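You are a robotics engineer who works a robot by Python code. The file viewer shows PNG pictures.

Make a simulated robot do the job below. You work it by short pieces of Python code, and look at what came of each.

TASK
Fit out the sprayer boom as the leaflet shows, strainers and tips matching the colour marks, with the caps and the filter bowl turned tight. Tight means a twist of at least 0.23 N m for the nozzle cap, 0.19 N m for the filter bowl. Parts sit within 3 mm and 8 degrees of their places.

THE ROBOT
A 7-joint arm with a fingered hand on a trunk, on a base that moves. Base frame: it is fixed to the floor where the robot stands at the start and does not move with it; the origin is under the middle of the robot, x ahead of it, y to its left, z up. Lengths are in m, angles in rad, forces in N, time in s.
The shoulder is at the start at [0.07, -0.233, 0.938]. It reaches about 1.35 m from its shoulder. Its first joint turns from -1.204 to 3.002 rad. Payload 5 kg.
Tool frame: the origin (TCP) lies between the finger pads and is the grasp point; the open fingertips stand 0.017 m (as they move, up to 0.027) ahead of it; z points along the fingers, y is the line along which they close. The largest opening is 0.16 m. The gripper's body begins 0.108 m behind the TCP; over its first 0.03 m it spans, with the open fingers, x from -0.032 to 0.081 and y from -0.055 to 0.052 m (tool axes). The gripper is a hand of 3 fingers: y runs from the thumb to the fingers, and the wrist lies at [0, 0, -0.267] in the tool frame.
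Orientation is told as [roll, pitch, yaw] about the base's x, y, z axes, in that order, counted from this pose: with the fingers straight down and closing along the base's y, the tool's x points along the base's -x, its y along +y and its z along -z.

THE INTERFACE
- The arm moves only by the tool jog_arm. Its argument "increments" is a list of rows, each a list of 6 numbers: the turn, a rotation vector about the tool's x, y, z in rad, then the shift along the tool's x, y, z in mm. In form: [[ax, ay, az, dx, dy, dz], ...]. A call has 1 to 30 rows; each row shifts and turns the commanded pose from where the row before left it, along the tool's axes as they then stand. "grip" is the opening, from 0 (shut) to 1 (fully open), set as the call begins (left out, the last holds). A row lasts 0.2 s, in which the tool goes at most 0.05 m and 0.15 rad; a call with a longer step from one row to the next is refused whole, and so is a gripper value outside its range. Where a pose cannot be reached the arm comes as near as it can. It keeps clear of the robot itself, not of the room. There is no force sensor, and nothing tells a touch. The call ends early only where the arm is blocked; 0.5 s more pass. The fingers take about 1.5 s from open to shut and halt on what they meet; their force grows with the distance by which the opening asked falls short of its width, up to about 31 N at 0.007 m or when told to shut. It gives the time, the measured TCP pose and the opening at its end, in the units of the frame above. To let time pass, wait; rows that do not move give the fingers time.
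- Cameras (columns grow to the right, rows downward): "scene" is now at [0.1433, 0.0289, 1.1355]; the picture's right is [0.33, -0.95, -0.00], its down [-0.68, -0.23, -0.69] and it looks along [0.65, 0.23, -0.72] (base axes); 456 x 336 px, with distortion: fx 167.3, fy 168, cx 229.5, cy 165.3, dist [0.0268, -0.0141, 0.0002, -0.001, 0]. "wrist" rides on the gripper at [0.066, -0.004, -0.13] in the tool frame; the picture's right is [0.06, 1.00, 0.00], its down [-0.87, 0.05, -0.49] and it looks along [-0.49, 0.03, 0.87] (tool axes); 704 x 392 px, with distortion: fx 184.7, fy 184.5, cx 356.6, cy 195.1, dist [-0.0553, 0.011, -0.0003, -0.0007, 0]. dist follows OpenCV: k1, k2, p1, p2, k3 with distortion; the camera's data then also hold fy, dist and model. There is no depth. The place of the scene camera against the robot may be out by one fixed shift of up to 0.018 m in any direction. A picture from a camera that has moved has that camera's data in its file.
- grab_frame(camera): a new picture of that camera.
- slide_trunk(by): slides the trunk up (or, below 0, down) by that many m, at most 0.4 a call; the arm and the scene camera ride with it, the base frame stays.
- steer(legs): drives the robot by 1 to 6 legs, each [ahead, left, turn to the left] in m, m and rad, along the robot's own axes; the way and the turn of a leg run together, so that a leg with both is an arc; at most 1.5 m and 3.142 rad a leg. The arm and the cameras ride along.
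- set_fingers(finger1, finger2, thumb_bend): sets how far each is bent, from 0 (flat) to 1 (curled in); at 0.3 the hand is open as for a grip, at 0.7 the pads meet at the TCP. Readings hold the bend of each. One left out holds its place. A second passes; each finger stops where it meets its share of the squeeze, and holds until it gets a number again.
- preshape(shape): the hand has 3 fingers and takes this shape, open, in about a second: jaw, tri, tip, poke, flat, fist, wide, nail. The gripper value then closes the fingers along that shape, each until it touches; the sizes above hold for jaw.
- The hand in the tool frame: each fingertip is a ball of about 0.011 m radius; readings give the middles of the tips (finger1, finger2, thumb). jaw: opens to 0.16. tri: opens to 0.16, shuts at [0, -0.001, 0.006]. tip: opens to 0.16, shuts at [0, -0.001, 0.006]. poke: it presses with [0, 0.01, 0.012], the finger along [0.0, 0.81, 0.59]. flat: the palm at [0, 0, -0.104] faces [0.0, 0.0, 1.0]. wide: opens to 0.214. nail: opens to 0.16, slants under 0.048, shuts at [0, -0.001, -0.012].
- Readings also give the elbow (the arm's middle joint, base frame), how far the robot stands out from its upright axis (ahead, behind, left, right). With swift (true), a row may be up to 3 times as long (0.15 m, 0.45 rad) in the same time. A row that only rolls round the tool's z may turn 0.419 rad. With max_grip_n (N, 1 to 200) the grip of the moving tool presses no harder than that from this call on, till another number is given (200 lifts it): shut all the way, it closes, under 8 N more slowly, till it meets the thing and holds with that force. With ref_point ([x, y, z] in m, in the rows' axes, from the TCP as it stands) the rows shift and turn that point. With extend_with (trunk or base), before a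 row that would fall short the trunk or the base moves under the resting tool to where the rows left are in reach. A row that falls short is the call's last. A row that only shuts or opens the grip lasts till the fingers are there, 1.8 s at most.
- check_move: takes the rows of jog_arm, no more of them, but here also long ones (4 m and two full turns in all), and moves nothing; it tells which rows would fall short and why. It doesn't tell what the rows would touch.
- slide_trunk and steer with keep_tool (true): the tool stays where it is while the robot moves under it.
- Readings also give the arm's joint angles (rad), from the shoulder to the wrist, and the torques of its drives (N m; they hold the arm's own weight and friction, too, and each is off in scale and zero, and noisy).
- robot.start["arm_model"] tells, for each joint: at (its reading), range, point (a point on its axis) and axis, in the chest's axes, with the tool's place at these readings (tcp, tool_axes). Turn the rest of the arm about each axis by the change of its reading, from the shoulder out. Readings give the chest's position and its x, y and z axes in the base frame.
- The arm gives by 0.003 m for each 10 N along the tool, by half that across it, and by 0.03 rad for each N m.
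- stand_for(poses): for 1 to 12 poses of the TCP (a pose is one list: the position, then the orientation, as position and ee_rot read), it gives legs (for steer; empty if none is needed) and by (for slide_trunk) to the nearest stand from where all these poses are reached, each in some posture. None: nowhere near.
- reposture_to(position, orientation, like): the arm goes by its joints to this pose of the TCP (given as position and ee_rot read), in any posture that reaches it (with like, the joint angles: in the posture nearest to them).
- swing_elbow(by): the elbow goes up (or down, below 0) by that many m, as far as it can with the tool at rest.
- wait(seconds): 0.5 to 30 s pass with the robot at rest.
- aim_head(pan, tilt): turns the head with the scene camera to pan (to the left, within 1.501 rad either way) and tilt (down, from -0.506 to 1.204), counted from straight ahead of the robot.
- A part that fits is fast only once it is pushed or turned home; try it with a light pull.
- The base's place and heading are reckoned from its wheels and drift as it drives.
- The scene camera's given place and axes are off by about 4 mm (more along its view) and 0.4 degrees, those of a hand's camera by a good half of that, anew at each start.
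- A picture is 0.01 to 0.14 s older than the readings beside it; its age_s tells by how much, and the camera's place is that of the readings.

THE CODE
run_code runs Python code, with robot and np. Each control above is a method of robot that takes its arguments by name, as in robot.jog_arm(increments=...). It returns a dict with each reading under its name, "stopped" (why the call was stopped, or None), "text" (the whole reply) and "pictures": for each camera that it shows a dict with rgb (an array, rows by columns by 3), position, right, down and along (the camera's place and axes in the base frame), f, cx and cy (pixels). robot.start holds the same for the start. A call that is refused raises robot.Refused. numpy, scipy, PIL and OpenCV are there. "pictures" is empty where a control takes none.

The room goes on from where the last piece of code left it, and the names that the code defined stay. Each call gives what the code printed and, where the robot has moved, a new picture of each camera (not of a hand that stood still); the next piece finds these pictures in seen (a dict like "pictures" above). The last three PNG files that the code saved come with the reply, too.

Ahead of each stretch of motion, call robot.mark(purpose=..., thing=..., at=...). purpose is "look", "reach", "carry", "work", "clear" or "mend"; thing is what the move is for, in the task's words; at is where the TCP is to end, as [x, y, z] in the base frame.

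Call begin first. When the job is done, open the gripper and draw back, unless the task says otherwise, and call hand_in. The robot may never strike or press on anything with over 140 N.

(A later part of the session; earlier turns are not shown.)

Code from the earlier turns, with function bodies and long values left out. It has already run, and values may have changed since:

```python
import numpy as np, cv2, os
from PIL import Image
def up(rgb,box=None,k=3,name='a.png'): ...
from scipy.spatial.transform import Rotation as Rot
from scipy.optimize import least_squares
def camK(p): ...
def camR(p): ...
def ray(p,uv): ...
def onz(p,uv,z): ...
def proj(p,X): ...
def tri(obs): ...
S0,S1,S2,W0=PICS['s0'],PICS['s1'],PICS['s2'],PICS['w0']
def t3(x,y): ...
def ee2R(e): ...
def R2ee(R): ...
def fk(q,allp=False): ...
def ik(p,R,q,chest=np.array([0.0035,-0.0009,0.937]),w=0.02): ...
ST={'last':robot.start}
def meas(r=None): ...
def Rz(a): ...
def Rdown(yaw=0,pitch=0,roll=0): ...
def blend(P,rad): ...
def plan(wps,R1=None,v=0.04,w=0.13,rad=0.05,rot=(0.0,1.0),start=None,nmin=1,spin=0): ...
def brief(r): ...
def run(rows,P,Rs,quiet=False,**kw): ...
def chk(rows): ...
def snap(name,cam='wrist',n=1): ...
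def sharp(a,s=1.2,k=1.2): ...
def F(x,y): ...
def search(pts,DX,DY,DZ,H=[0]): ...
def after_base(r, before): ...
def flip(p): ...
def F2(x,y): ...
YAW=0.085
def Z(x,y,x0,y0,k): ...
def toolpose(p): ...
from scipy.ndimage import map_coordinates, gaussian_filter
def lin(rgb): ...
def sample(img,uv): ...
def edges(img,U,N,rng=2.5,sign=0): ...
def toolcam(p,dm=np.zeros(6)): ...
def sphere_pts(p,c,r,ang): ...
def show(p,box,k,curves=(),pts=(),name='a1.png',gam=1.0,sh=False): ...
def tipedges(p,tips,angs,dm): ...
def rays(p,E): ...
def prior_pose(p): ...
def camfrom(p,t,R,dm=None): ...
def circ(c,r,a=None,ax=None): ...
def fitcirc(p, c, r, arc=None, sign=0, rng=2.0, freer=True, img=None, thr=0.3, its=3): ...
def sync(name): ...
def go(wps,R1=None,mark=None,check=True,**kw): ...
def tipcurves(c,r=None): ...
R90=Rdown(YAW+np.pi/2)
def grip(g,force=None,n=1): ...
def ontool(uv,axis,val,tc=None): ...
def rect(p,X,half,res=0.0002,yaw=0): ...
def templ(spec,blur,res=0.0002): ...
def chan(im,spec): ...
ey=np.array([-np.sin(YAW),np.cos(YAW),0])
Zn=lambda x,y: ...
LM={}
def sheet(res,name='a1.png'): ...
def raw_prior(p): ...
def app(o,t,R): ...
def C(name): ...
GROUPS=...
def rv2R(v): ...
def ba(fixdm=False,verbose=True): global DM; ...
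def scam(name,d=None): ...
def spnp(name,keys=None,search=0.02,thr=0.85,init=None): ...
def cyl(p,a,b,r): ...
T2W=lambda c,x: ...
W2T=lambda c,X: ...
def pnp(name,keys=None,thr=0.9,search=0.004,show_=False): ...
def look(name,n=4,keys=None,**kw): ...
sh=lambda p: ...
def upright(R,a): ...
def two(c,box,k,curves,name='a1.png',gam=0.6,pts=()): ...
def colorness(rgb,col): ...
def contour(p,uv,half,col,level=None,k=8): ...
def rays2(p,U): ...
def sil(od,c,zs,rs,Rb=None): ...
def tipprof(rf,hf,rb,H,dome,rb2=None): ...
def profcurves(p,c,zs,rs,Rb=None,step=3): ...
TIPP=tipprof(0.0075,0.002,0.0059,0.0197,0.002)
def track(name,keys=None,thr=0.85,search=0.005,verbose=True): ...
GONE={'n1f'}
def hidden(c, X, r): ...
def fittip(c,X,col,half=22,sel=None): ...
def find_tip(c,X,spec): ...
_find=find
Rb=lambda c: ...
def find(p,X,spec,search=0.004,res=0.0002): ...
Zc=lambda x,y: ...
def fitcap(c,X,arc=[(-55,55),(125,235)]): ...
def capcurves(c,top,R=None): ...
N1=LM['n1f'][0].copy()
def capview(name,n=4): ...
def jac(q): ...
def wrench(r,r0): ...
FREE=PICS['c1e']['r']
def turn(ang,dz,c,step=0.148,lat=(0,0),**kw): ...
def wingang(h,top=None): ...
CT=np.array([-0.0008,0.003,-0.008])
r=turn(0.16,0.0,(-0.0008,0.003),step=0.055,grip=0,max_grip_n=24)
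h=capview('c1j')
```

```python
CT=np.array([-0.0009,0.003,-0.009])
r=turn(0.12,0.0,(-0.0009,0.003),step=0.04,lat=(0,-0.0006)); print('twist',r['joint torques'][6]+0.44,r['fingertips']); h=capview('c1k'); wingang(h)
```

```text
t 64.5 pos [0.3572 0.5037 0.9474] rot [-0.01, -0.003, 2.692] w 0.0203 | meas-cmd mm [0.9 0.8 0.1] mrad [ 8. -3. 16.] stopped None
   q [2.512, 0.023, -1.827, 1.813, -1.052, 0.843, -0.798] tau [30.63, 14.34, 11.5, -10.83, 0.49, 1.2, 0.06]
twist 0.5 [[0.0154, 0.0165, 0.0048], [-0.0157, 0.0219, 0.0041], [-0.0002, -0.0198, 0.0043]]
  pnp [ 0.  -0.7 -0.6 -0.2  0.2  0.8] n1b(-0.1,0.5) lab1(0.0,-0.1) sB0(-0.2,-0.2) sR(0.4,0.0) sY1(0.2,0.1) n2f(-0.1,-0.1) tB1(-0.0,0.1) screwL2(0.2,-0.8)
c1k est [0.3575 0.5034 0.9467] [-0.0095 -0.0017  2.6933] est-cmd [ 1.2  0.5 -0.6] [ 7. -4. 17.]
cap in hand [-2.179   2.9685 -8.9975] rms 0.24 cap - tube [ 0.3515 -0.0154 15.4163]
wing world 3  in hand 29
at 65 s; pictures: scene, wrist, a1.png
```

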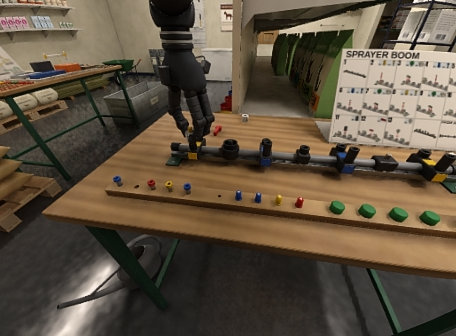

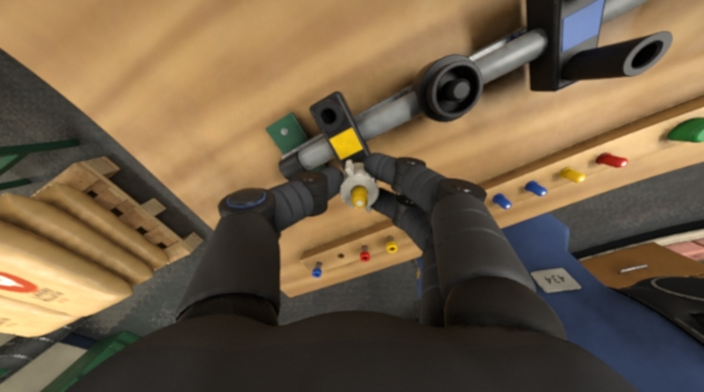

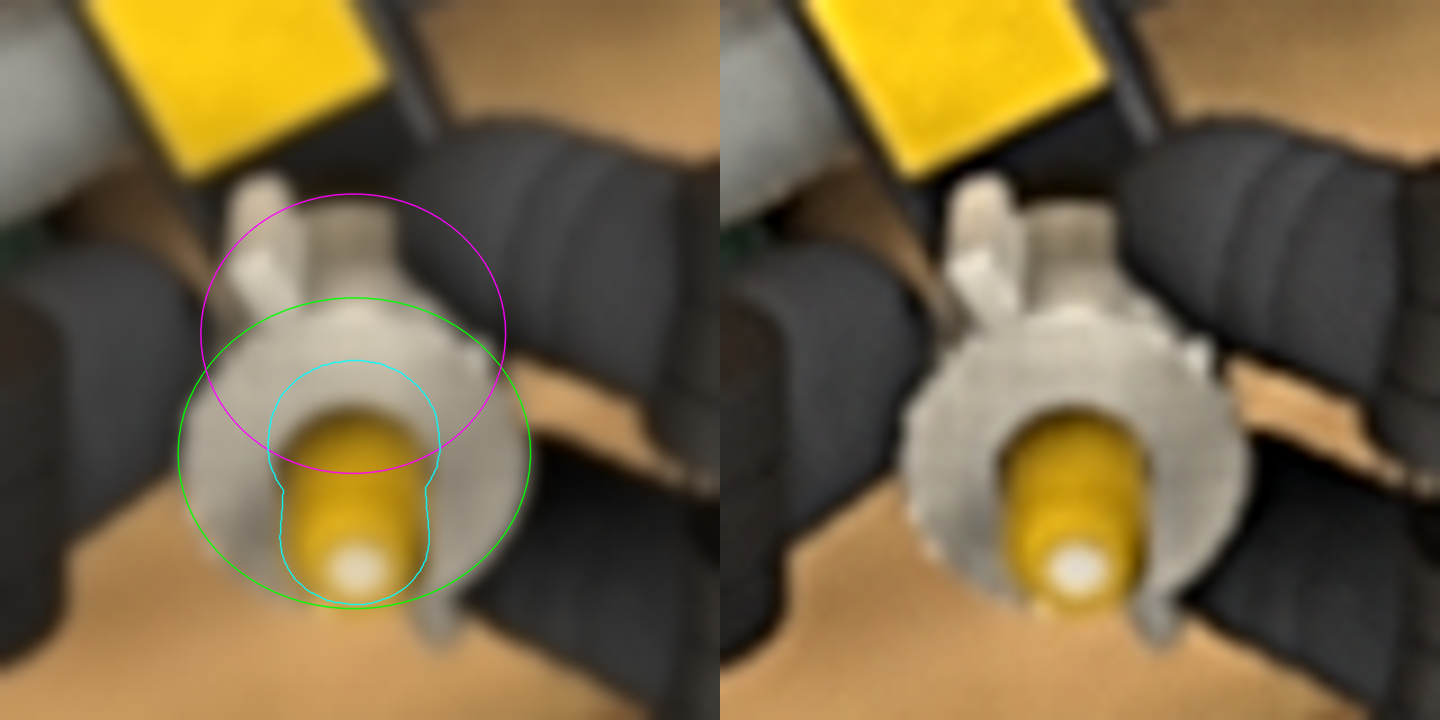

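```python
robot.mark(purpose='clear',thing='nozzle cap',at=list(map(float,h['t'])))
r=grip(0.3)
h=look('c1l',6)
img=h['rgb'][...,2].astype(float)
for z in (0.953,0.955):
    f=fitcirc(h,np.r_[N1[:2],z],0.0148,arc=[(-85,-35),(50,130),(230,275)],img=None,freer=True); print(z,f['c']-N1,f['r'],f['rms'])
two(h,(320,140,400,230),8,capcurves(h,np.r_[N1[:2],0.954])+profcurves(h,N1+[0,0,0.008],*TIPP),gam=0.8,pts=[f['E']])
```

```text
t 65.7 pos [0.3562 0.5047 0.9477] rot [-0.011, -0.002, 2.68] w 0.0508 | meas-cmd mm [-0.1  1.8  0.4] mrad [ 9. -4.  4.] stopped None
   q [2.51, 0.023, -1.824, 1.813, -1.054, 0.843, -0.784] tau [30.68, 16.4, 9.02, -12.41, -0.14, -0.11, -0.45]
   tips [[0.015, 0.0369, 0.0065], [-0.0153, 0.0363, 0.0063], [0.0003, -0.0357, 0.0059]] [0.57, 0.58, 0.58]
  pnp [-0.3 -0.9 -0.5 -0.4 -0.   0. ] n1b(-0.1,0.2) lab1(0.0,-0.3) sB0(0.3,-0.1) sR(0.2,0.1) sY1(-0.0,0.2) tB1(-0.1,0.1) screwL2(0.1,-0.9)
c1l est [0.3555 0.5043 0.947 ] [-0.0103 -0.0017  2.6798] est-cmd [-0.7  1.4 -0.3] [ 8. -4.  4.]
0.953 [-0.0009  0.0005  0.0128] 0.014942807513097863 0.3265782912155102
0.955 [0.     0.0001 0.0148] 0.014708079762041968 0.32168962909274923
at 66 s; pictures: scene, wrist, a1.png
```

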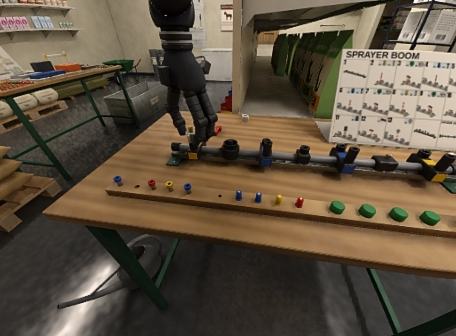

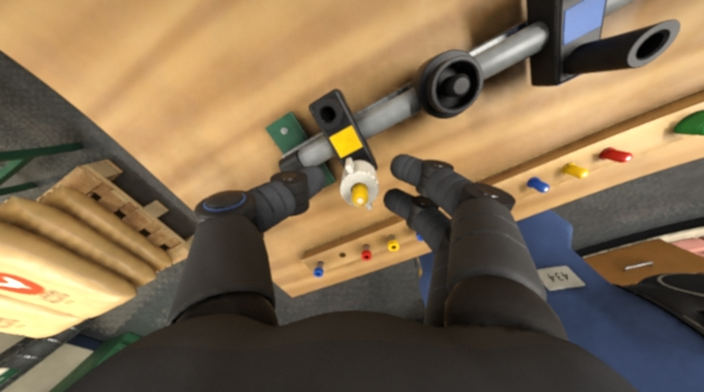

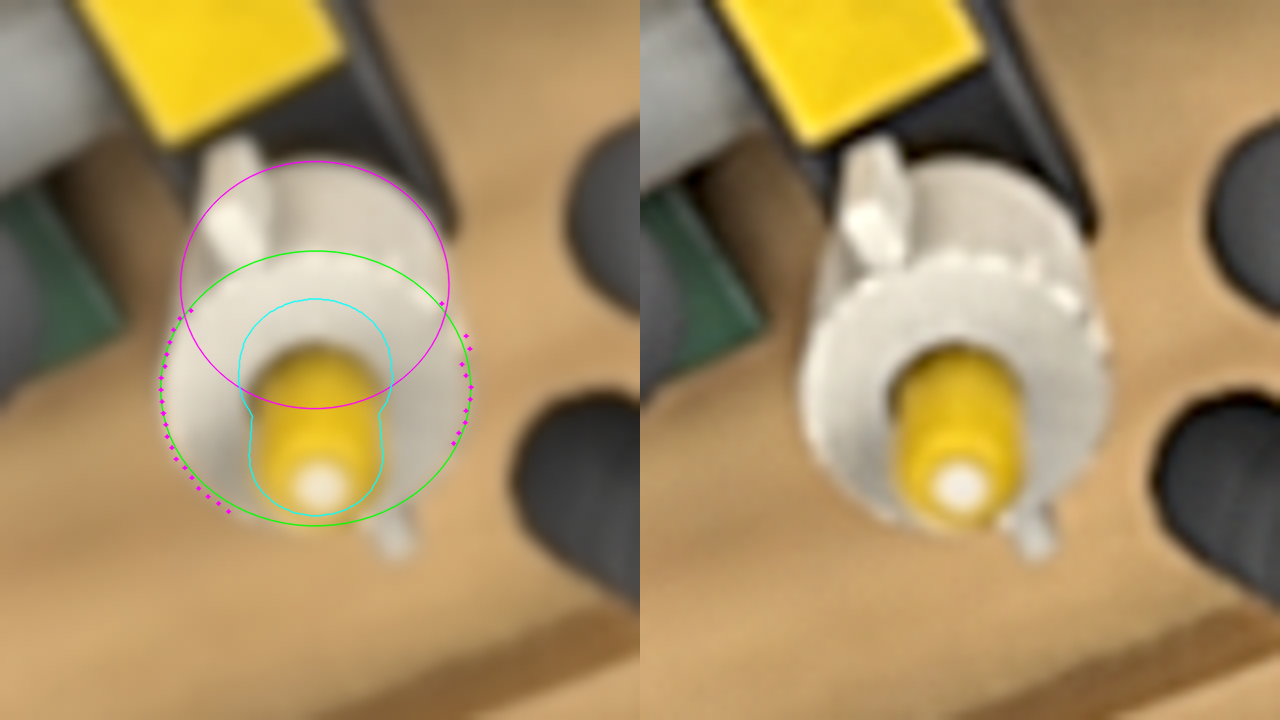

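```python
def cylprof(r,H,b=0.0015):
    a=np.linspace(0,np.pi/2,6); return np.r_[np.linspace(0,H-b,20),H-b+b*np.sin(a)],np.r_[[r]*20,r-b+b*np.cos(a)]
X=np.array([0.2515,0.1533,0.88]); data=[]
for n in ['c1i','c1j','m1']:
    c=C(n); U=contour(c,proj(c,X)[0],32 if n!='m1' else 17,'gr'); data.append((n,c,U,rays2(c,U)))
def f(x): return np.concatenate([sil(od,x[:3],*cylprof(*x[3:])) for _,_,_,od in data])*1000
so=least_squares(f,[0.2515,0.1533,0.871,0.013,0.014,0.002],x_scale=0.001,loss='soft_l1',f_scale=0.3); print(so.x*1000,np.std(so.fun))
ims=[]
for n,c,U,od in data:
    u=proj(c,X)[0].astype(int); y0=max(u[1]-25,0); ims.append(show(c,(u[0]-30,y0,u[0]+30,y0+50),8,profcurves(c,so.x[:3],*cylprof(*so.x[3:])),[U],name=None))
Image.fromarray(np.hstack(ims)).save('a1.png')
show(S2,(25,240,210,336),7.5,name='a2.png')
```

```text
[251.1052 152.0326 871.8701  10.9961  15.2737   1.656 ] 0.39964986365964394
at 66 s; pictures: a1.png, a2.png
```

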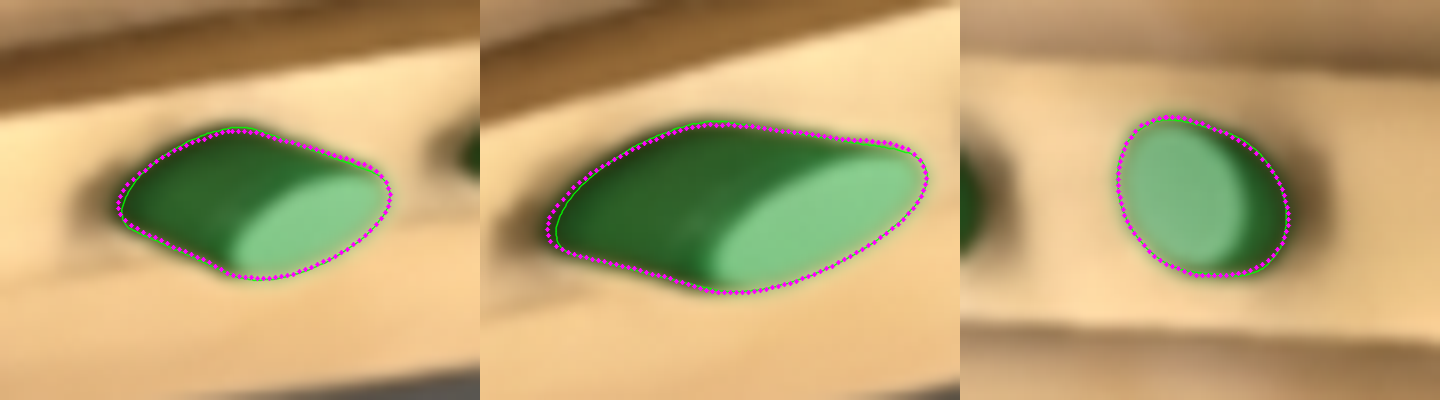

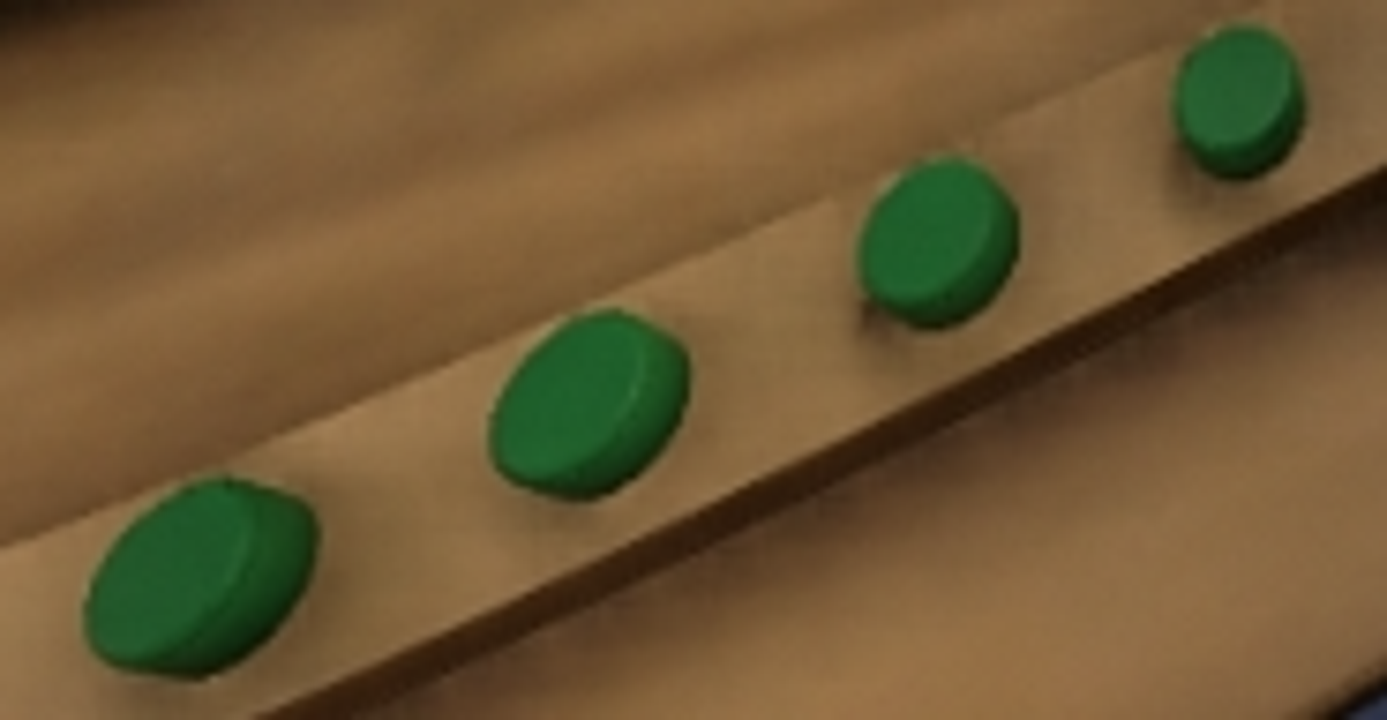

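```python
VALT=np.array([-0.0004,0.0046,0.0008])  # valve's top centre in the tool frame
LM['g1']=[np.array([0.2511,0.1525,0.887]),None]
for i in (2,3,4): LM['g%d'%i]=[LM['g1'][0]-ey*0.055*(i-1),None]
h=sync('c1l')
tgt=LM['g1'][0]-R90@VALT+[0,0,0.03]
r=go([h['t']+[0,0,0.065],tgt+[0.015,0.06,0.07],tgt],R90,mark=('reach','green valve'),grip=0.2,v=0.04,rad=0.03,rot=(0.15,0.9))
h=look('v1a',4)
def fitvalve(c,X,arc=(-100,100)):
    img=c['rgb'][...,1].astype(float)-c['rgb'][...,0]
    return fitcirc(c,X,0.011,arc=arc,sign=-1,img=img,rng=3)
for k in ['g1','g2','g3']:
    f=fitvalve(h,LM[k][0]); print(k,f['c'],f['r'],f['rms'],W2T(h,f['c']))
f=fitvalve(h,LM['g1'][0])
two(h,(320,130,400,220),8,profcurves(h,f['c']-[0,0,0.016],*cylprof(0.011,0.016)),pts=[f['E']],gam=0.8)
```

```text
t 68.9 pos [0.2539 0.154  0.9211] rot [0.002, 0.005, 1.654] w 0.0313 | meas-cmd mm [-1.8  1.5  3.3] mrad [-5.  2. -2.] stopped None
   q [2.574, 0.674, -1.796, 2.412, -1.241, 0.82, 0.124] tau [22.84, -10.21, 8.0, -11.75, -0.27, -0.05, -0.47]
  pnp [ 0.  -0.8  0.  -0.2  1.6  0.1] n3f(-0.5,-0.2) n3b(0.2,0.1) gp(0.2,0.1) capD(-0.0,-0.1)
v1a est [0.2537 0.1532 0.9204] [0.0037 0.0062 1.6546] est-cmd [-2.   0.7  2.6] [-7.  3. -1.]
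g1 [0.2509 0.1512 0.887 ] 0.0109639054395374 0.11127985880618539 [0.0015 0.0028 0.0335]
g2 [0.2555 0.0968 0.887 ] 0.011164713292242322 0.13970746351234378 [0.0561 0.0028 0.0338]
g3 [0.2601 0.0422 0.887 ] 0.011264206745243458 0.07335995151944504 [0.1109 0.0028 0.0341]
at 69 s; pictures: scene, wrist, a1.png
```

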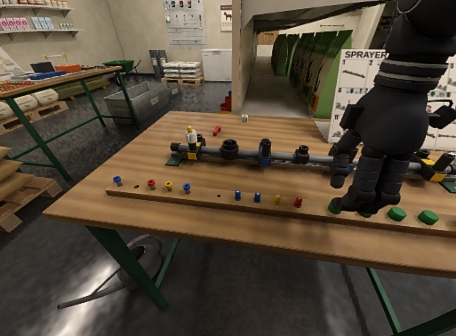

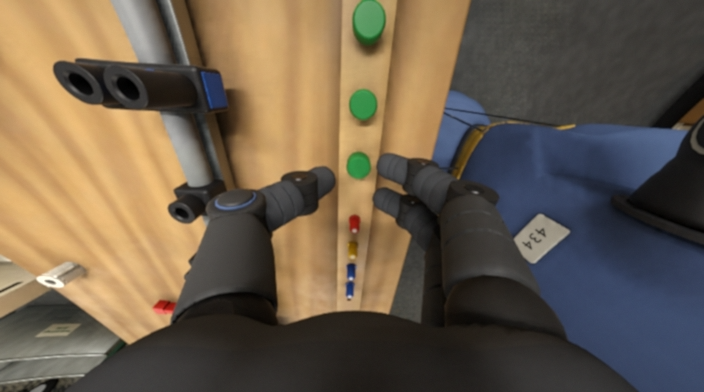

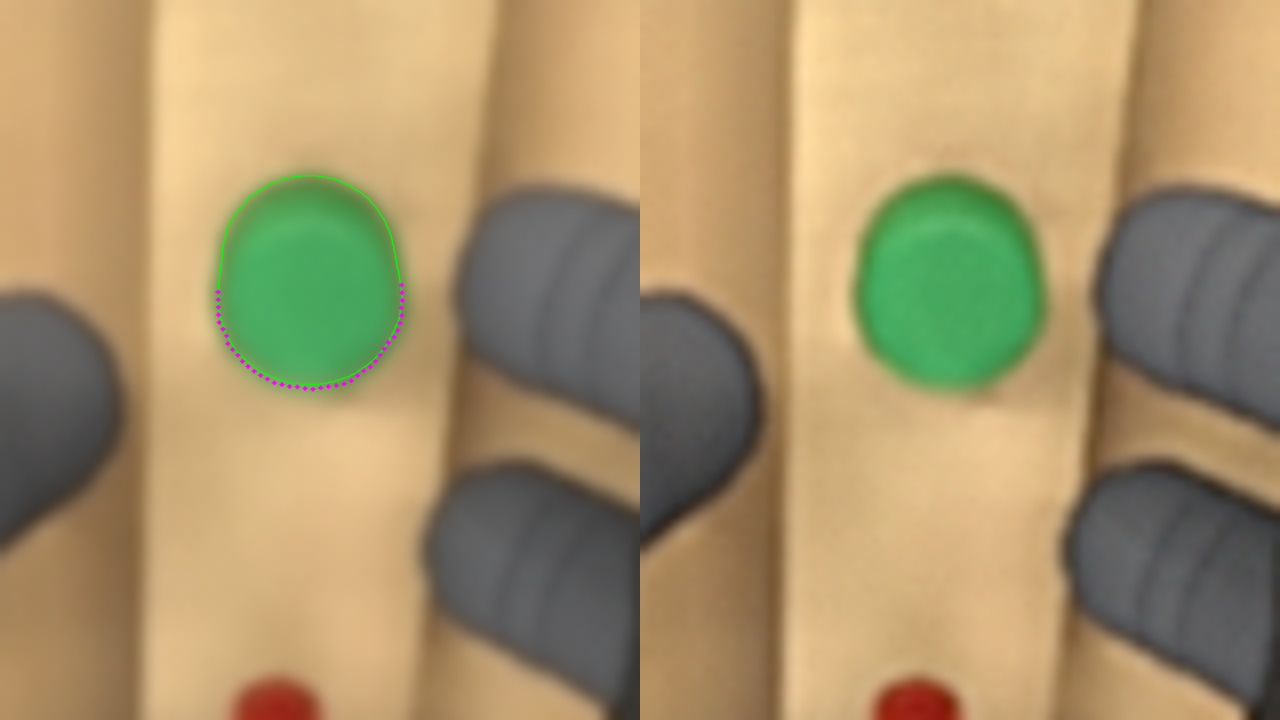

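```python
VALP=cylprof(0.011,0.016)
def fitsil(c,X,col,prof,half=30,sel=None,Rb_=None):
    # X: top centre
    H=prof[0][-1]; U=contour(c,proj(c,X-[0,0,H/2])[0],half,col)
    if sel is not None: U=U[sel(U)]
    od=rays2(c,U)
    so=least_squares(lambda x:sil(od,np.r_[x[:2],X[2]-H],*prof)*1000,X[:2],x_scale=0.001,loss='soft_l1',f_scale=0.3)
    return np.r_[so.x,X[2]],U,float(np.std(so.fun))
def find(p,X,spec,search=0.004,res=0.0002):
    if spec is None: return None
    X=np.array(X,float)
    if spec[0]=='tip': return find_tip(p,X,spec) if p['rgb'].shape[1]>500 else None
    if spec[0]=='valve':
        u=proj(p,X)[0]
        if p['rgb'].shape[1]<500 or not(30<u[0]<675 and 22<u[1]<290) or (X-p['position'])@p['along']<0.05: return None
        try: Y,U,e=fitsil(p,X+[0,0,0.008],'gr',VALP,half=int(np.clip(4.2/((X-p['position'])@p['along']),14,40)))
        except Exception: return None
        Y=Y-[0,0,0.008]
        return dict(X=Y,uv=proj(p,Y)[0],score=0.99 if e<0.5 and np.linalg.norm(Y-X)<0.006 else 0,patch=np.zeros((4,4,3)))
    return _find(p,X,spec,search,res)
for k in ['g1','g2','g3','g4']:
    LM[k]=[LM[k][0]-[0,0,0.008],('valve',0,0.013)]
GROUPS.append(['g1','g2','g3','g4'])
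for n in ['m1','c1i','c1j','v1a']: track(n,['g1','g2','g3','g4'])
ba(verbose=False); print([LM[k][0] for k in ['g1','g2','g3','g4']])
h=sync('v1a'); Xv,U,e=fitsil(h,LM['g1'][0]+[0,0,0.008],'gr',VALP); print(Xv,e)
tgt=Xv-R90@VALT
r=go([tgt+[0,0,0.012],tgt],R90,mark=('reach','green valve'),grip=0.17,v=0.012,rad=0.01)
h=look('v1b',4); Xv2,U,e=fitsil(h,Xv,'gr',VALP); print(Xv2,e,W2T(h,Xv2))
a=show(h,(325,150,395,220),10,profcurves(h,Xv2-[0,0,0.016],*VALP),name=None,gam=0.8); Image.fromarray(a).save('a1.png')
if np.abs(W2T(h,Xv2)-VALT).max()<0.0012:
    GONE.add('g1'); r=grip(0,15); h=look('v1c',4)
    b=show(h,(325,150,395,220),10,profcurves(h,Xv2-[0,0,0.016],*VALP),name=None,gam=0.8); Image.fromarray(np.hstack([a,b])).save('a1.png')
```

```text
m1 g1:0.99(-0.0,-0.6) g2:0.99(0.1,-0.5) g3:0.99(0.0,-0.3) g4:0.99(-0.1,-0.5)
c1i g2:0.99(-0.3,-1.5)
c1j g1:0.99(-0.4,-1.1)
v1a g1:0.99(-0.4,-0.6) g2:0.99(-0.3,-1.0) g3:0.99(-0.5,-1.1)
DM [-1.5126  1.0246 -1.9703 -3.1343  0.2164 -1.5561] sd [0.2222 0.1949 0.3488 0.569  0.8034 1.098 ] SOFF {0: array([-1.7,  0.6,  0.6]), 1: array([0., 0., 0.])} rms px 0.1444635664138375
[array([0.2508, 0.1523, 0.8793]), array([0.2556, 0.0975, 0.8792]), array([0.2601, 0.0428, 0.8792]), array([ 0.2648, -0.0119,  0.8792])]
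[0.2509 0.1524 0.8873] 0.14440274823777952
t 70.2 pos [0.2567 0.1506 0.8891] rot [-0.002, -0.004, 1.653] w 0.0276 | meas-cmd mm [ 1.2 -1.8  1. ] mrad [ 4. -2. -3.] stopped None
   q [2.522, 0.684, -1.801, 2.45, -1.22, 0.75, 0.157] tau [21.99, -10.69, 7.41, -10.16, 0.09, -0.19, -0.42]
  pnp [ 0.2  0.7 -0.5 -0.3  0.2  0.7] n3f(-0.0,-0.0) gp(0.2,0.0) g1(-0.1,0.0) g2(-0.0,0.0)
v1b est [0.2559 0.1516 0.8885] [-0.0026 -0.0042  1.6531] est-cmd [ 0.3 -0.7  0.4] [ 4. -2. -3.]
[0.2508 0.1522 0.8873] 0.2752397554649311 [-0.001   0.0051  0.0012]
t 71.6 pos [0.2564 0.1509 0.8886] rot [-0.001, -0.006, 1.653] w 0.016 | meas-cmd mm [ 0.9 -1.5  0.5] mrad [ 6. -0. -3.] stopped None
   q [2.522, 0.686, -1.801, 2.45, -1.218, 0.752, 0.157] tau [22.63, -9.7, 7.73, -10.25, -0.18, -0.62, -0.39]
   tips [[0.0152, 0.0162, 0.0051], [-0.0144, 0.019, 0.0058], [0.0002, -0.0162, 0.0038]] [0.68, 0.66, 0.67]
  pnp [ 0.1  0.4  0.  -0.   0.1 -0.1] n3f(-0.0,-0.1) gp(0.1,0.0) g2(-0.1,0.1)
v1c est [0.2556 0.1519 0.8882] [-0.0008 -0.0054  1.6535] est-cmd [ 0.1 -0.5  0.1] [ 5. -0. -2.]
at 72 s; pictures: scene, wrist, a1.png
```

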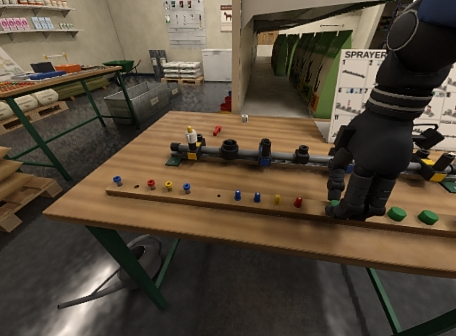

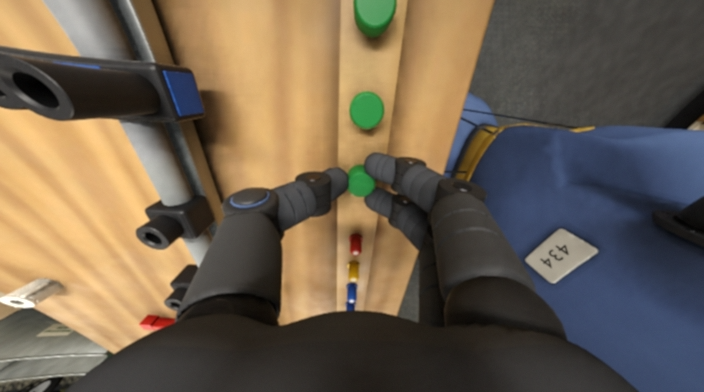

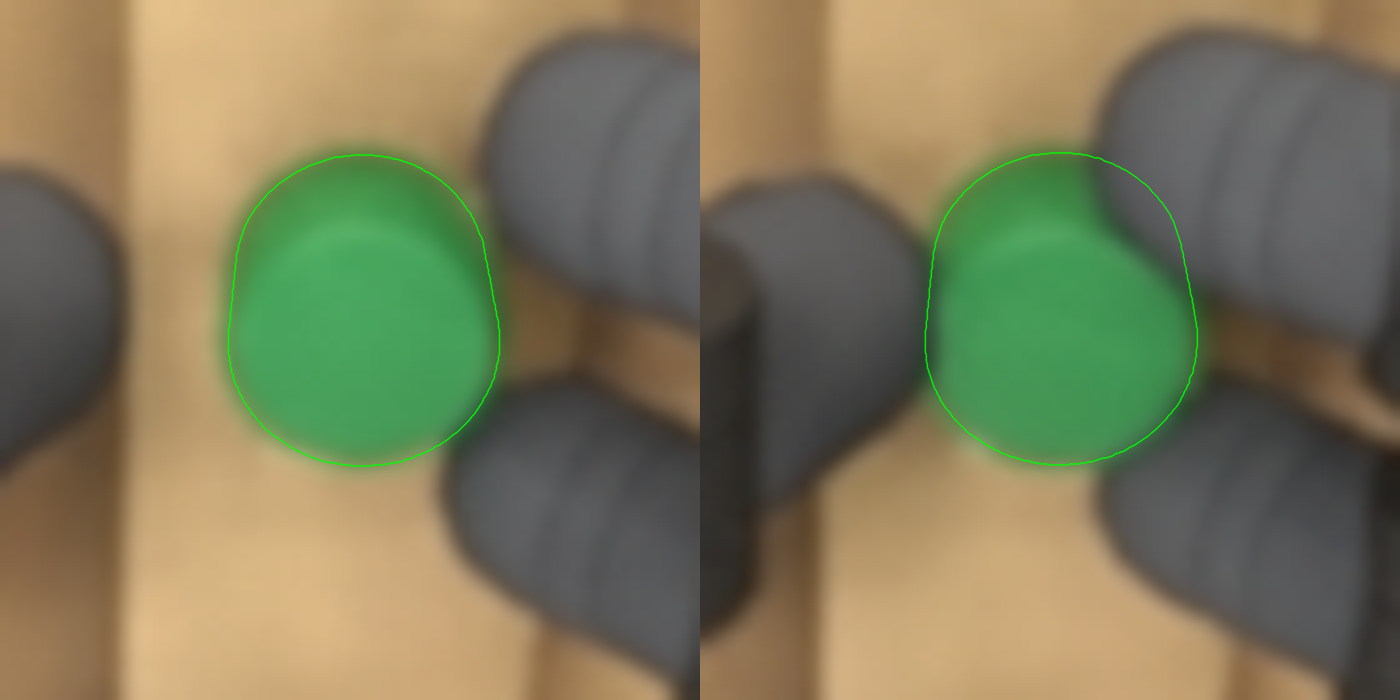

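```python
R0y=Rdown(YAW)
h=sync('v1c'); VT=W2T(h,Xv2)+[0,0.0003,0]; print(VT)
B1=LM['n1b'][0].copy()
tgt=B1+[0,0,0.016+0.024]-R0y@VT
r=go([h['t']+[0,0,0.11],tgt+[0,-0.04,0.075],tgt+[0,0,0.04],tgt],R0y,mark=('carry','green valve'),v=0.035,rad=0.04,rot=(0.12,0.75))
h=look('v1d',6); print('head base - socket',(T2W(h,VT+[0,0,0.016])-B1)*1000,r['fingertips'])
def valcurves(c,h,L=0.012): return profcurves(c,T2W(h,VT+[0,0,0.016]),*VALP,Rb=Rb(h))+cyl(c,T2W(h,VT+[0,0,0.016]),T2W(h,VT+[0,0,0.016+L]),0.005)[1:]
two(h,(325,140,395,220),9,valcurves(h,h)+[proj(h,circ(B1,0.0058)),proj(h,circ(B1,0.011))],gam=0.7)
snap('v1dS','scene',n=6); c=scam('v1dS',spnp('v1dS',search=0.005))
u=proj(c,T2W(h,VT))[0].astype(int)
two(c,(u[0]-15,u[1]-5,u[0]+15,u[1]+25),24,valcurves(c,h)+[proj(c,circ(B1,0.011))],name='a2.png',gam=0.6)
```

```text
[-0.0008  0.0051  0.0009]
t 76.2 pos [0.4066 0.5009 0.955 ] rot [-0.006, -0.006, 0.087] w 0.0158 | meas-cmd mm [-2.3 -0.2 -1.7] mrad [-5. -6.  2.] stopped None
   q [2.471, 0.002, -1.85, 1.7, -1.159, 0.848, 1.655] tau [34.17, 16.19, 9.59, -11.63, -0.07, -0.23, -0.4]
  pnp [ 0.2 -0.4  0.3  1.  -0.1  0.9] screwL(-0.3,0.5) n2f(-0.4,-0.1) n2b(0.0,0.1) gp(0.2,-0.0) capD(0.3,0.1)
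v1d est [0.4073 0.5011 0.9547] [-0.0046 -0.006   0.0881] est-cmd [-1.7 -0.  -2. ] [-4. -6.  3.]
head base - socket [-1.5686 -0.0863 22.0055] [[0.0152, 0.0162, 0.0051], [-0.0144, 0.019, 0.0058], [0.0002, -0.0162, 0.0038]]
v1dS [14.4  0.7  0.1  0.4  0.6 -2.2] sB0(-0.1,0.1) sY1(0.0,-0.1) sB1(-0.0,-0.0) n4b(0.0,-0.0) n3f(-0.1,0.1) gp(0.0,-0.0) capD(0.6,0.0)
at 76 s; pictures: scene, wrist, a1.png, a2.png
```

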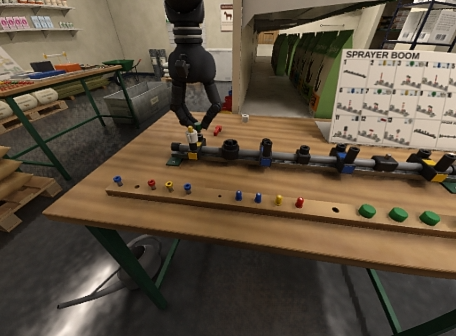

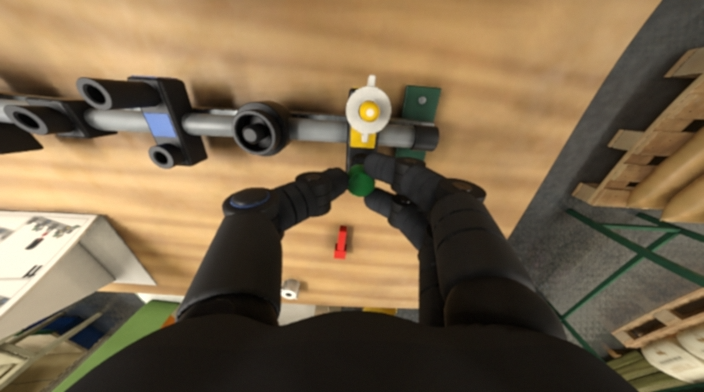

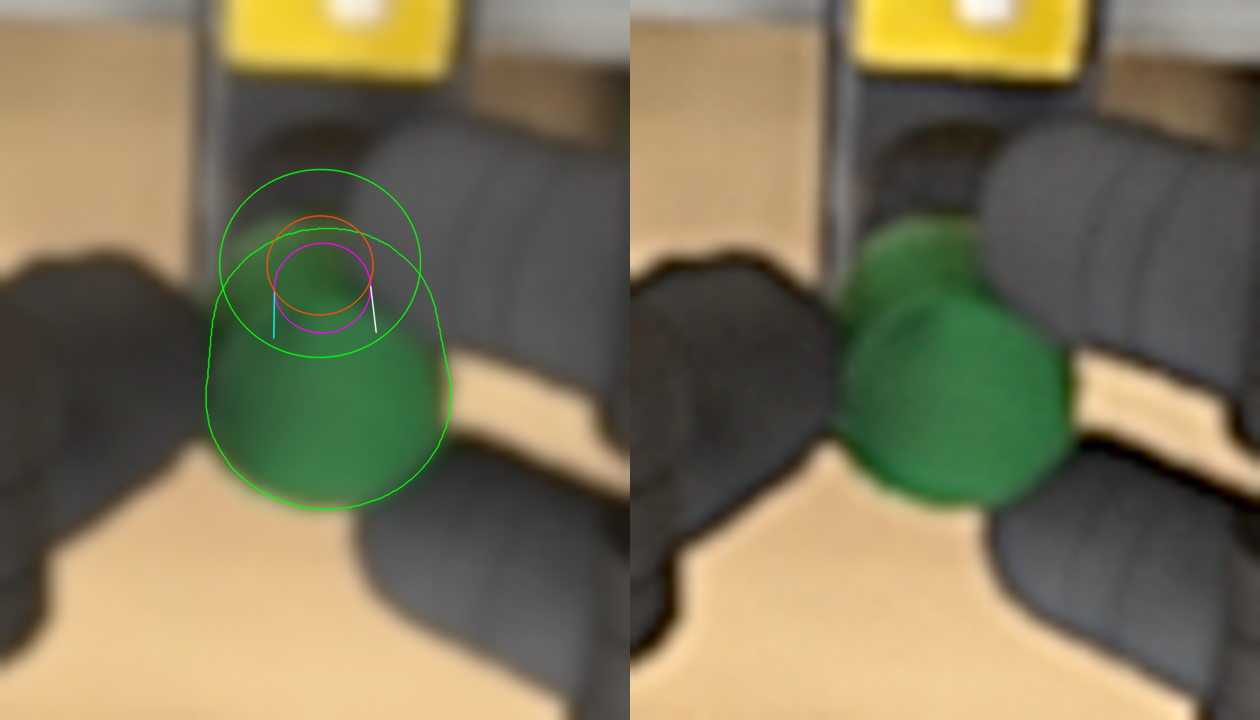

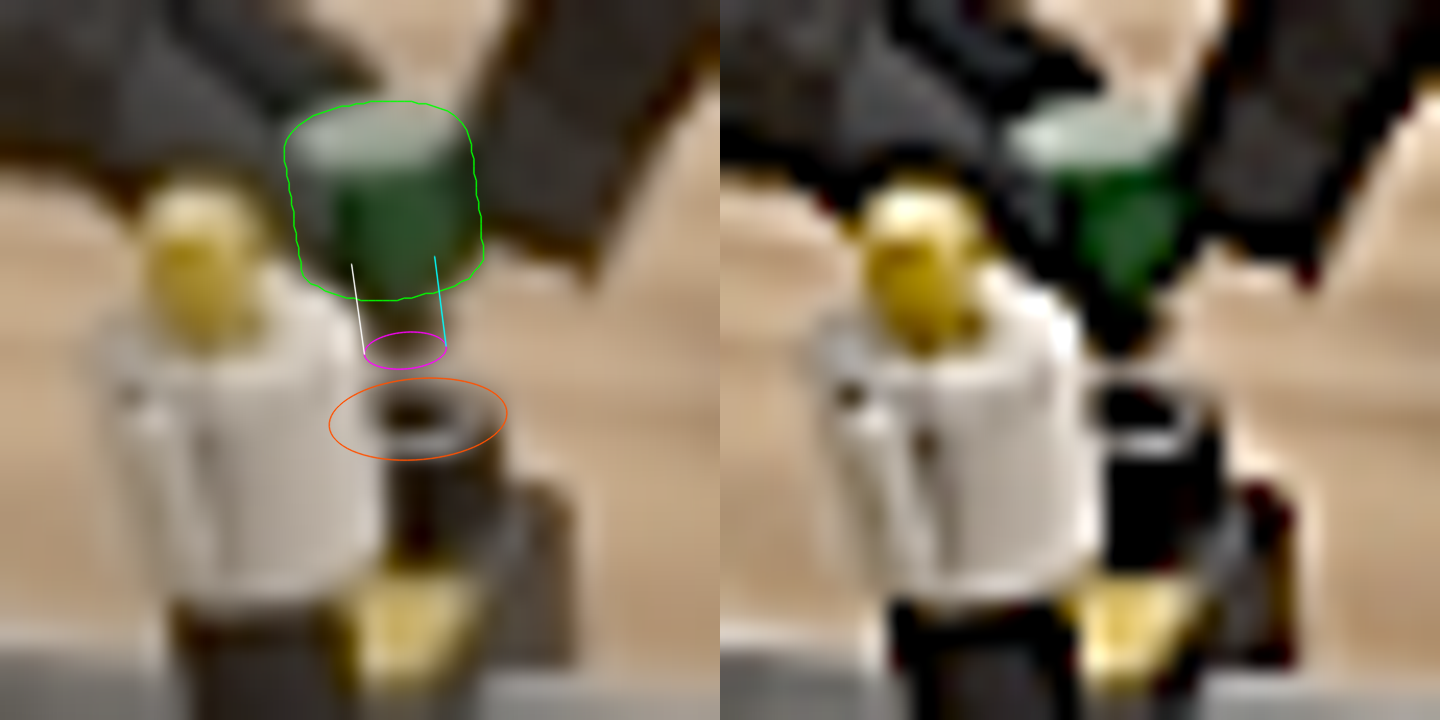

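```python
def heldfit(h,top,r,H,img,arc_top,arc_bot,sign=-1):
    ft=fitcirc(h,T2W(h,top),r,arc=arc_top,sign=sign,img=img,freer=False,rng=2.0,thr=0.2)
    fb=fitcirc(h,T2W(h,top+[0,0,H]),r,arc=arc_bot,sign=sign,img=img,freer=False,rng=2.5,thr=0.2)
    a,b=W2T(h,ft['c']),W2T(h,fb['c']); print('top',a*1000,'rms %.2f'%ft['rms'],'bottom',b*1000,'rms %.2f'%fb['rms']); return a,b,ft,fb
def gimg(h): 
    L=lin(h['rgb']); return (L[...,1]-0.55*L[...,0]-0.45*L[...,2])
h=C('v1d'); img=np.sqrt(np.clip(gimg(h),0,None)+0.004)
a,b,ft,fb=heldfit(h,VT+[0,0,0.001],0.011,0.014,img,(-85,85),(-180,-115))
c=C('v1c'); img2=np.sqrt(np.clip(gimg(c),0,None)+0.004); heldfit(c,VT+[0,0,0.001],0.011,0.014,img2,(-85,85),(-180,-115))
G=np.repeat((np.clip(img/img[170:195,350:372].max(),0,1)*255).astype(np.uint8)[...,None],3,2); G2=np.repeat((np.clip(img2/img2[170:195,350:372].max(),0,1)*255).astype(np.uint8)[...,None],3,2)
A=show(G,(340,155,385,205),14,profcurves(h,T2W(h,VT+[0,0,0.016]),*VALP,Rb=Rb(h)),[ft['E'],fb['E']],name=None); B=show(G2,(340,155,385,205),14,profcurves(h,T2W(h,VT+[0,0,0.016]),*VALP,Rb=Rb(h)),name=None)
Image.fromarray(np.hstack([A,B])).save('a1.png')
```

```text
top [-1.5906  4.1567  1.9215] rms 0.28 bottom [ 0.278   3.0676 15.9152] rms 0.36
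top [-2.1098  3.8645  1.9205] rms 0.34 bottom [ 1.0284  3.356  15.9038] rms 0.12
at 76 s; pictures: a1.png
```

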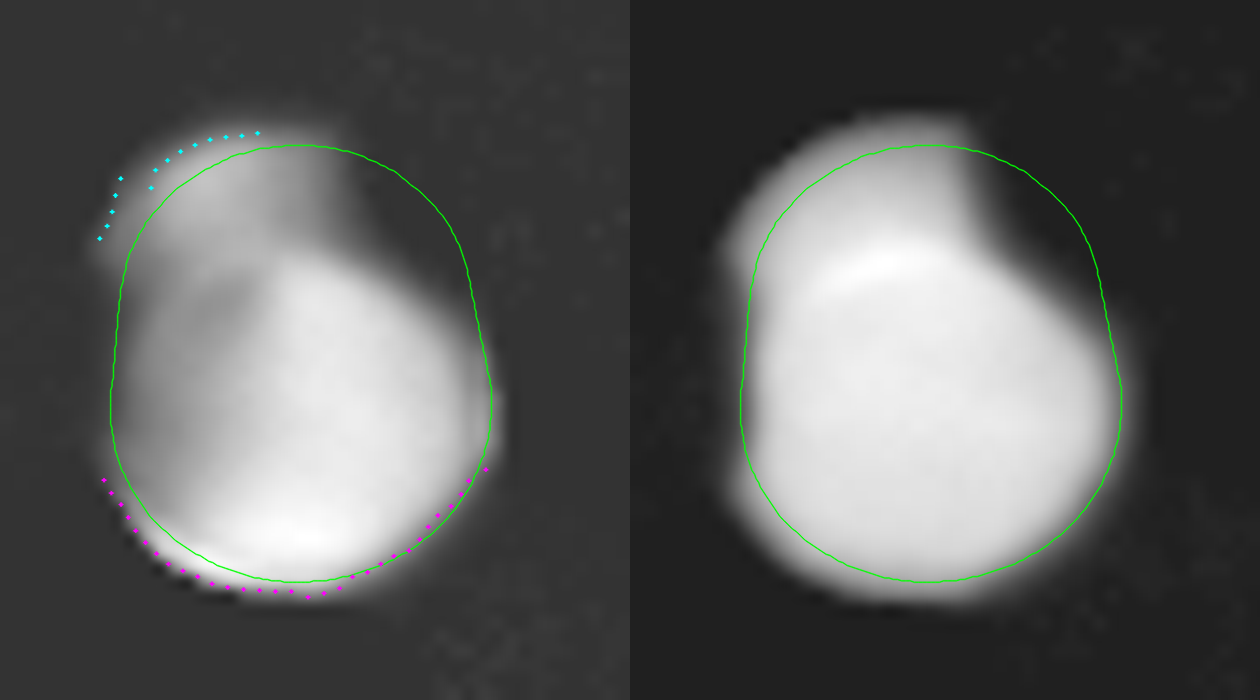

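```python
VT=np.array([-0.0008,0.0046,0.0009]); VE=VT+[0,0,0.028]
h=sync('v1d')
tgt=B1+[0,0,0.002]-R0y@VE
r=go([tgt+[0,0,0.004],tgt],R0y,mark=('carry','green valve'),v=0.004,rad=0.003)
h=look('v1e',4); print('stem end - socket',(T2W(h,VE)-B1)*1000); FREE=ST['last']
two(h,(325,140,395,220),9,valcurves(h,h)+[proj(h,circ(B1,0.0058)),proj(h,circ(B1,0.011))],gam=0.7)
```

```text
t 77.3 pos [0.4104 0.5005 0.9471] rot [-0.002, 0.004, 0.088] w 0.0158 | meas-cmd mm [ 1.6 -1.1  0.4] mrad [-2.  4.  3.] stopped None
   q [2.457, 0.002, -1.854, 1.7, -1.157, 0.845, 1.653] tau [33.88, 15.4, 9.51, -11.56, -0.08, -0.21, -0.39]
  pnp [-0.2  0.2  0.7 -0.4 -0.3  0.4] screwL(-0.4,0.2) n2f(-0.1,-0.1) n2b(0.3,0.1) capD(0.3,0.1)
v1e est [0.41   0.5003 0.9475] [-0.0028  0.0039  0.0872] est-cmd [ 1.2 -1.3  0.7] [-3.  4.  2.]
stem end - socket [ 1.0682 -1.4078  2.7294]
at 77 s; pictures: scene, wrist, a1.png
```

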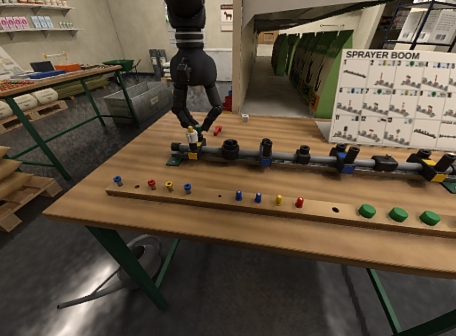

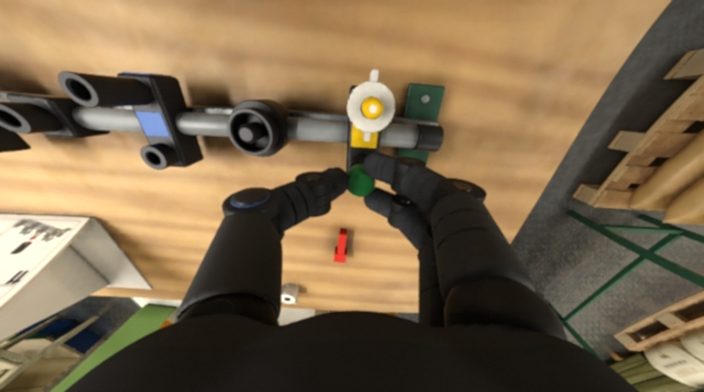

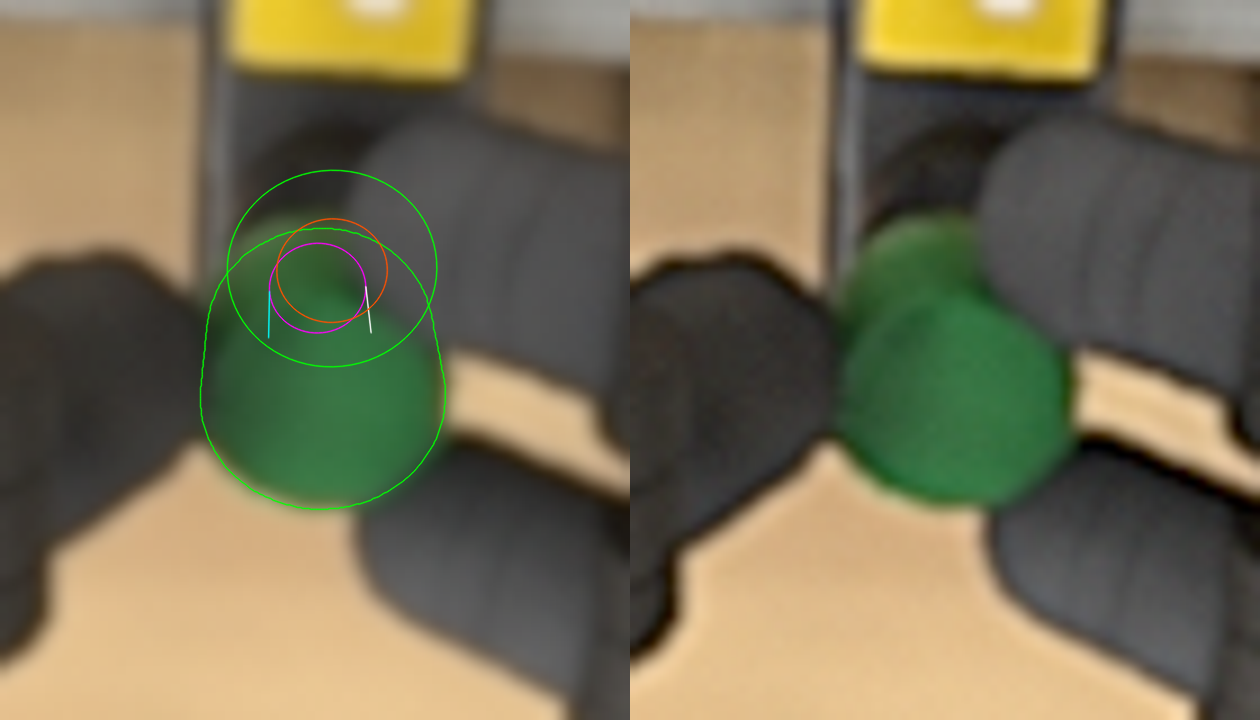

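```python
def sync(name,g=1.0):
    c=C(name); pc,Rc=ST['cmd']
    ST['cmd']=(pc+g*(c['t']-pc),rv2R(g*Rot.from_matrix(c['R']@Rc.T).as_rotvec())@Rc); return c
h=sync('v1e',0.65)
tgt=B1+[0,0,-0.006]-R0y@VE
r=go([tgt+[0,0,0.007],tgt],R0y,mark=('work','green valve'),v=0.003,rad=0.001,rot=(0,0.25)); wrench(r,FREE)
h=look('v1f',4); print('stem end - socket',(T2W(h,VE)-B1)*1000)
two(h,(325,140,395,220),9,valcurves(h,h)+[proj(h,circ(B1,0.0058)),proj(h,circ(B1,0.011))],gam=0.7)
```

```text
t 78.6 pos [0.4095 0.5017 0.9396] rot [0.006, 0.007, 0.079] w 0.0159 | meas-cmd mm [0.7 0.1 0.9] mrad [ 5.  7. -6.] stopped None
   q [2.445, 0.007, -1.852, 1.71, -1.14, 0.829, 1.681] tau [32.8, 14.83, 8.54, -10.82, -0.21, -0.18, -0.39]
   push N [ 0.2 -0.5 -2.1] twist(cw) 0.00
  pnp [-0.2  0.1 -0.  -0.1 -0.1 -0.7] screwL(-0.2,0.4) n2f(-0.1,-0.2) n2b(0.4,0.1)
v1f est [0.4091 0.5023 0.9397] [0.0064 0.0075 0.0785] est-cmd [0.3 0.7 1. ] [ 6.  8. -6.]
stem end - socket [ 0.0743  0.8424 -4.9483]
at 79 s; pictures: scene, wrist, a1.png
```

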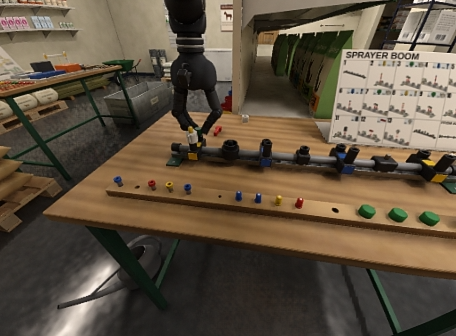

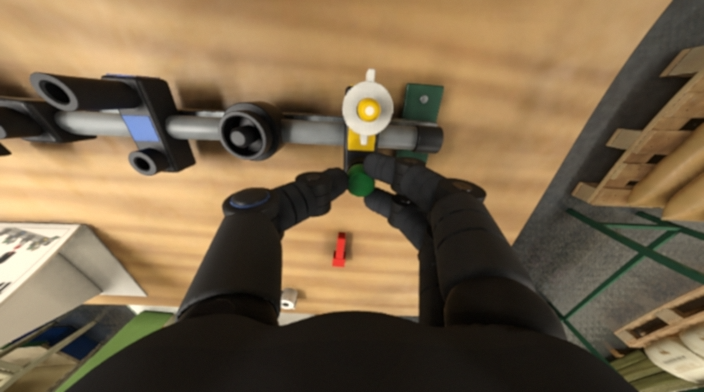

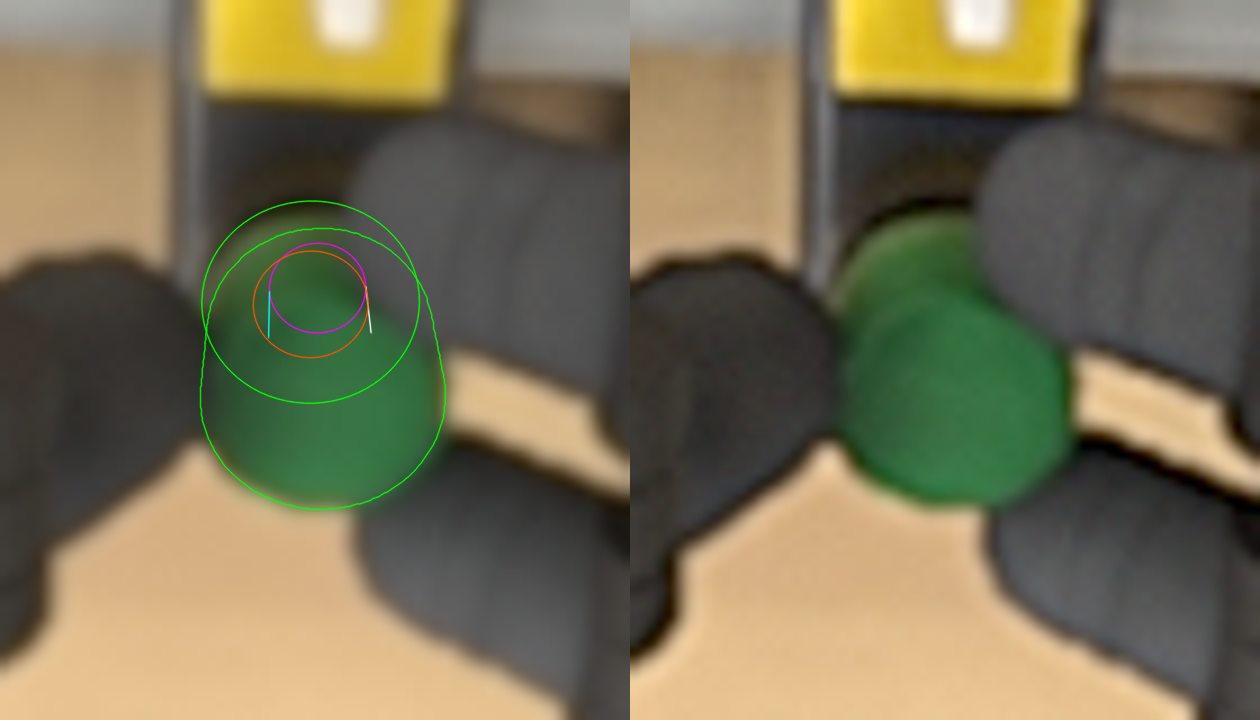

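```python
pc,Rc_=ST['cmd']
r=go([pc+[0,-0.0002,-0.009]],mark=('work','green valve'),v=0.003,grip=0,max_grip_n=25); wrench(r,FREE)
h=look('v1g',4); print('head base - socket',(T2W(h,VT+[0,0,0.016])-B1)*1000,r['fingertips'])
two(h,(325,140,395,220),9,valcurves(h,h)[:1]+profcurves(h,B1,*VALP),gam=0.7)
```

```text
t 80.0 pos [0.41   0.5027 0.9353] rot [0.006, 0.007, 0.079] w 0.0154 | meas-cmd mm [1.2 1.3 5.6] mrad [ 5.  7. -6.] stopped None
   q [2.435, 0.009, -1.85, 1.717, -1.138, 0.817, 1.686] tau [29.97, 12.68, 6.38, -9.52, -0.19, -0.7, -0.45]
   push N [ 2.  0. -8.] twist(cw) -0.06
  pnp [-0.8 -0.2 -0.4 -0.1 -0.  -0.5] screwL(-0.5,0.1) n2f(-0.1,-0.1) n2b(0.4,0.1)
v1g est [0.4092 0.5026 0.9338] [0.0069 0.0072 0.0778] est-cmd [0.3 1.1 4.1] [ 6.  8. -7.]
head base - socket [0.236  1.0406 1.095 ] [[0.0157, 0.0147, 0.0048], [-0.015, 0.0178, 0.0047], [0.0002, -0.0162, 0.0038]]
at 80 s; pictures: scene, wrist, a1.png
```

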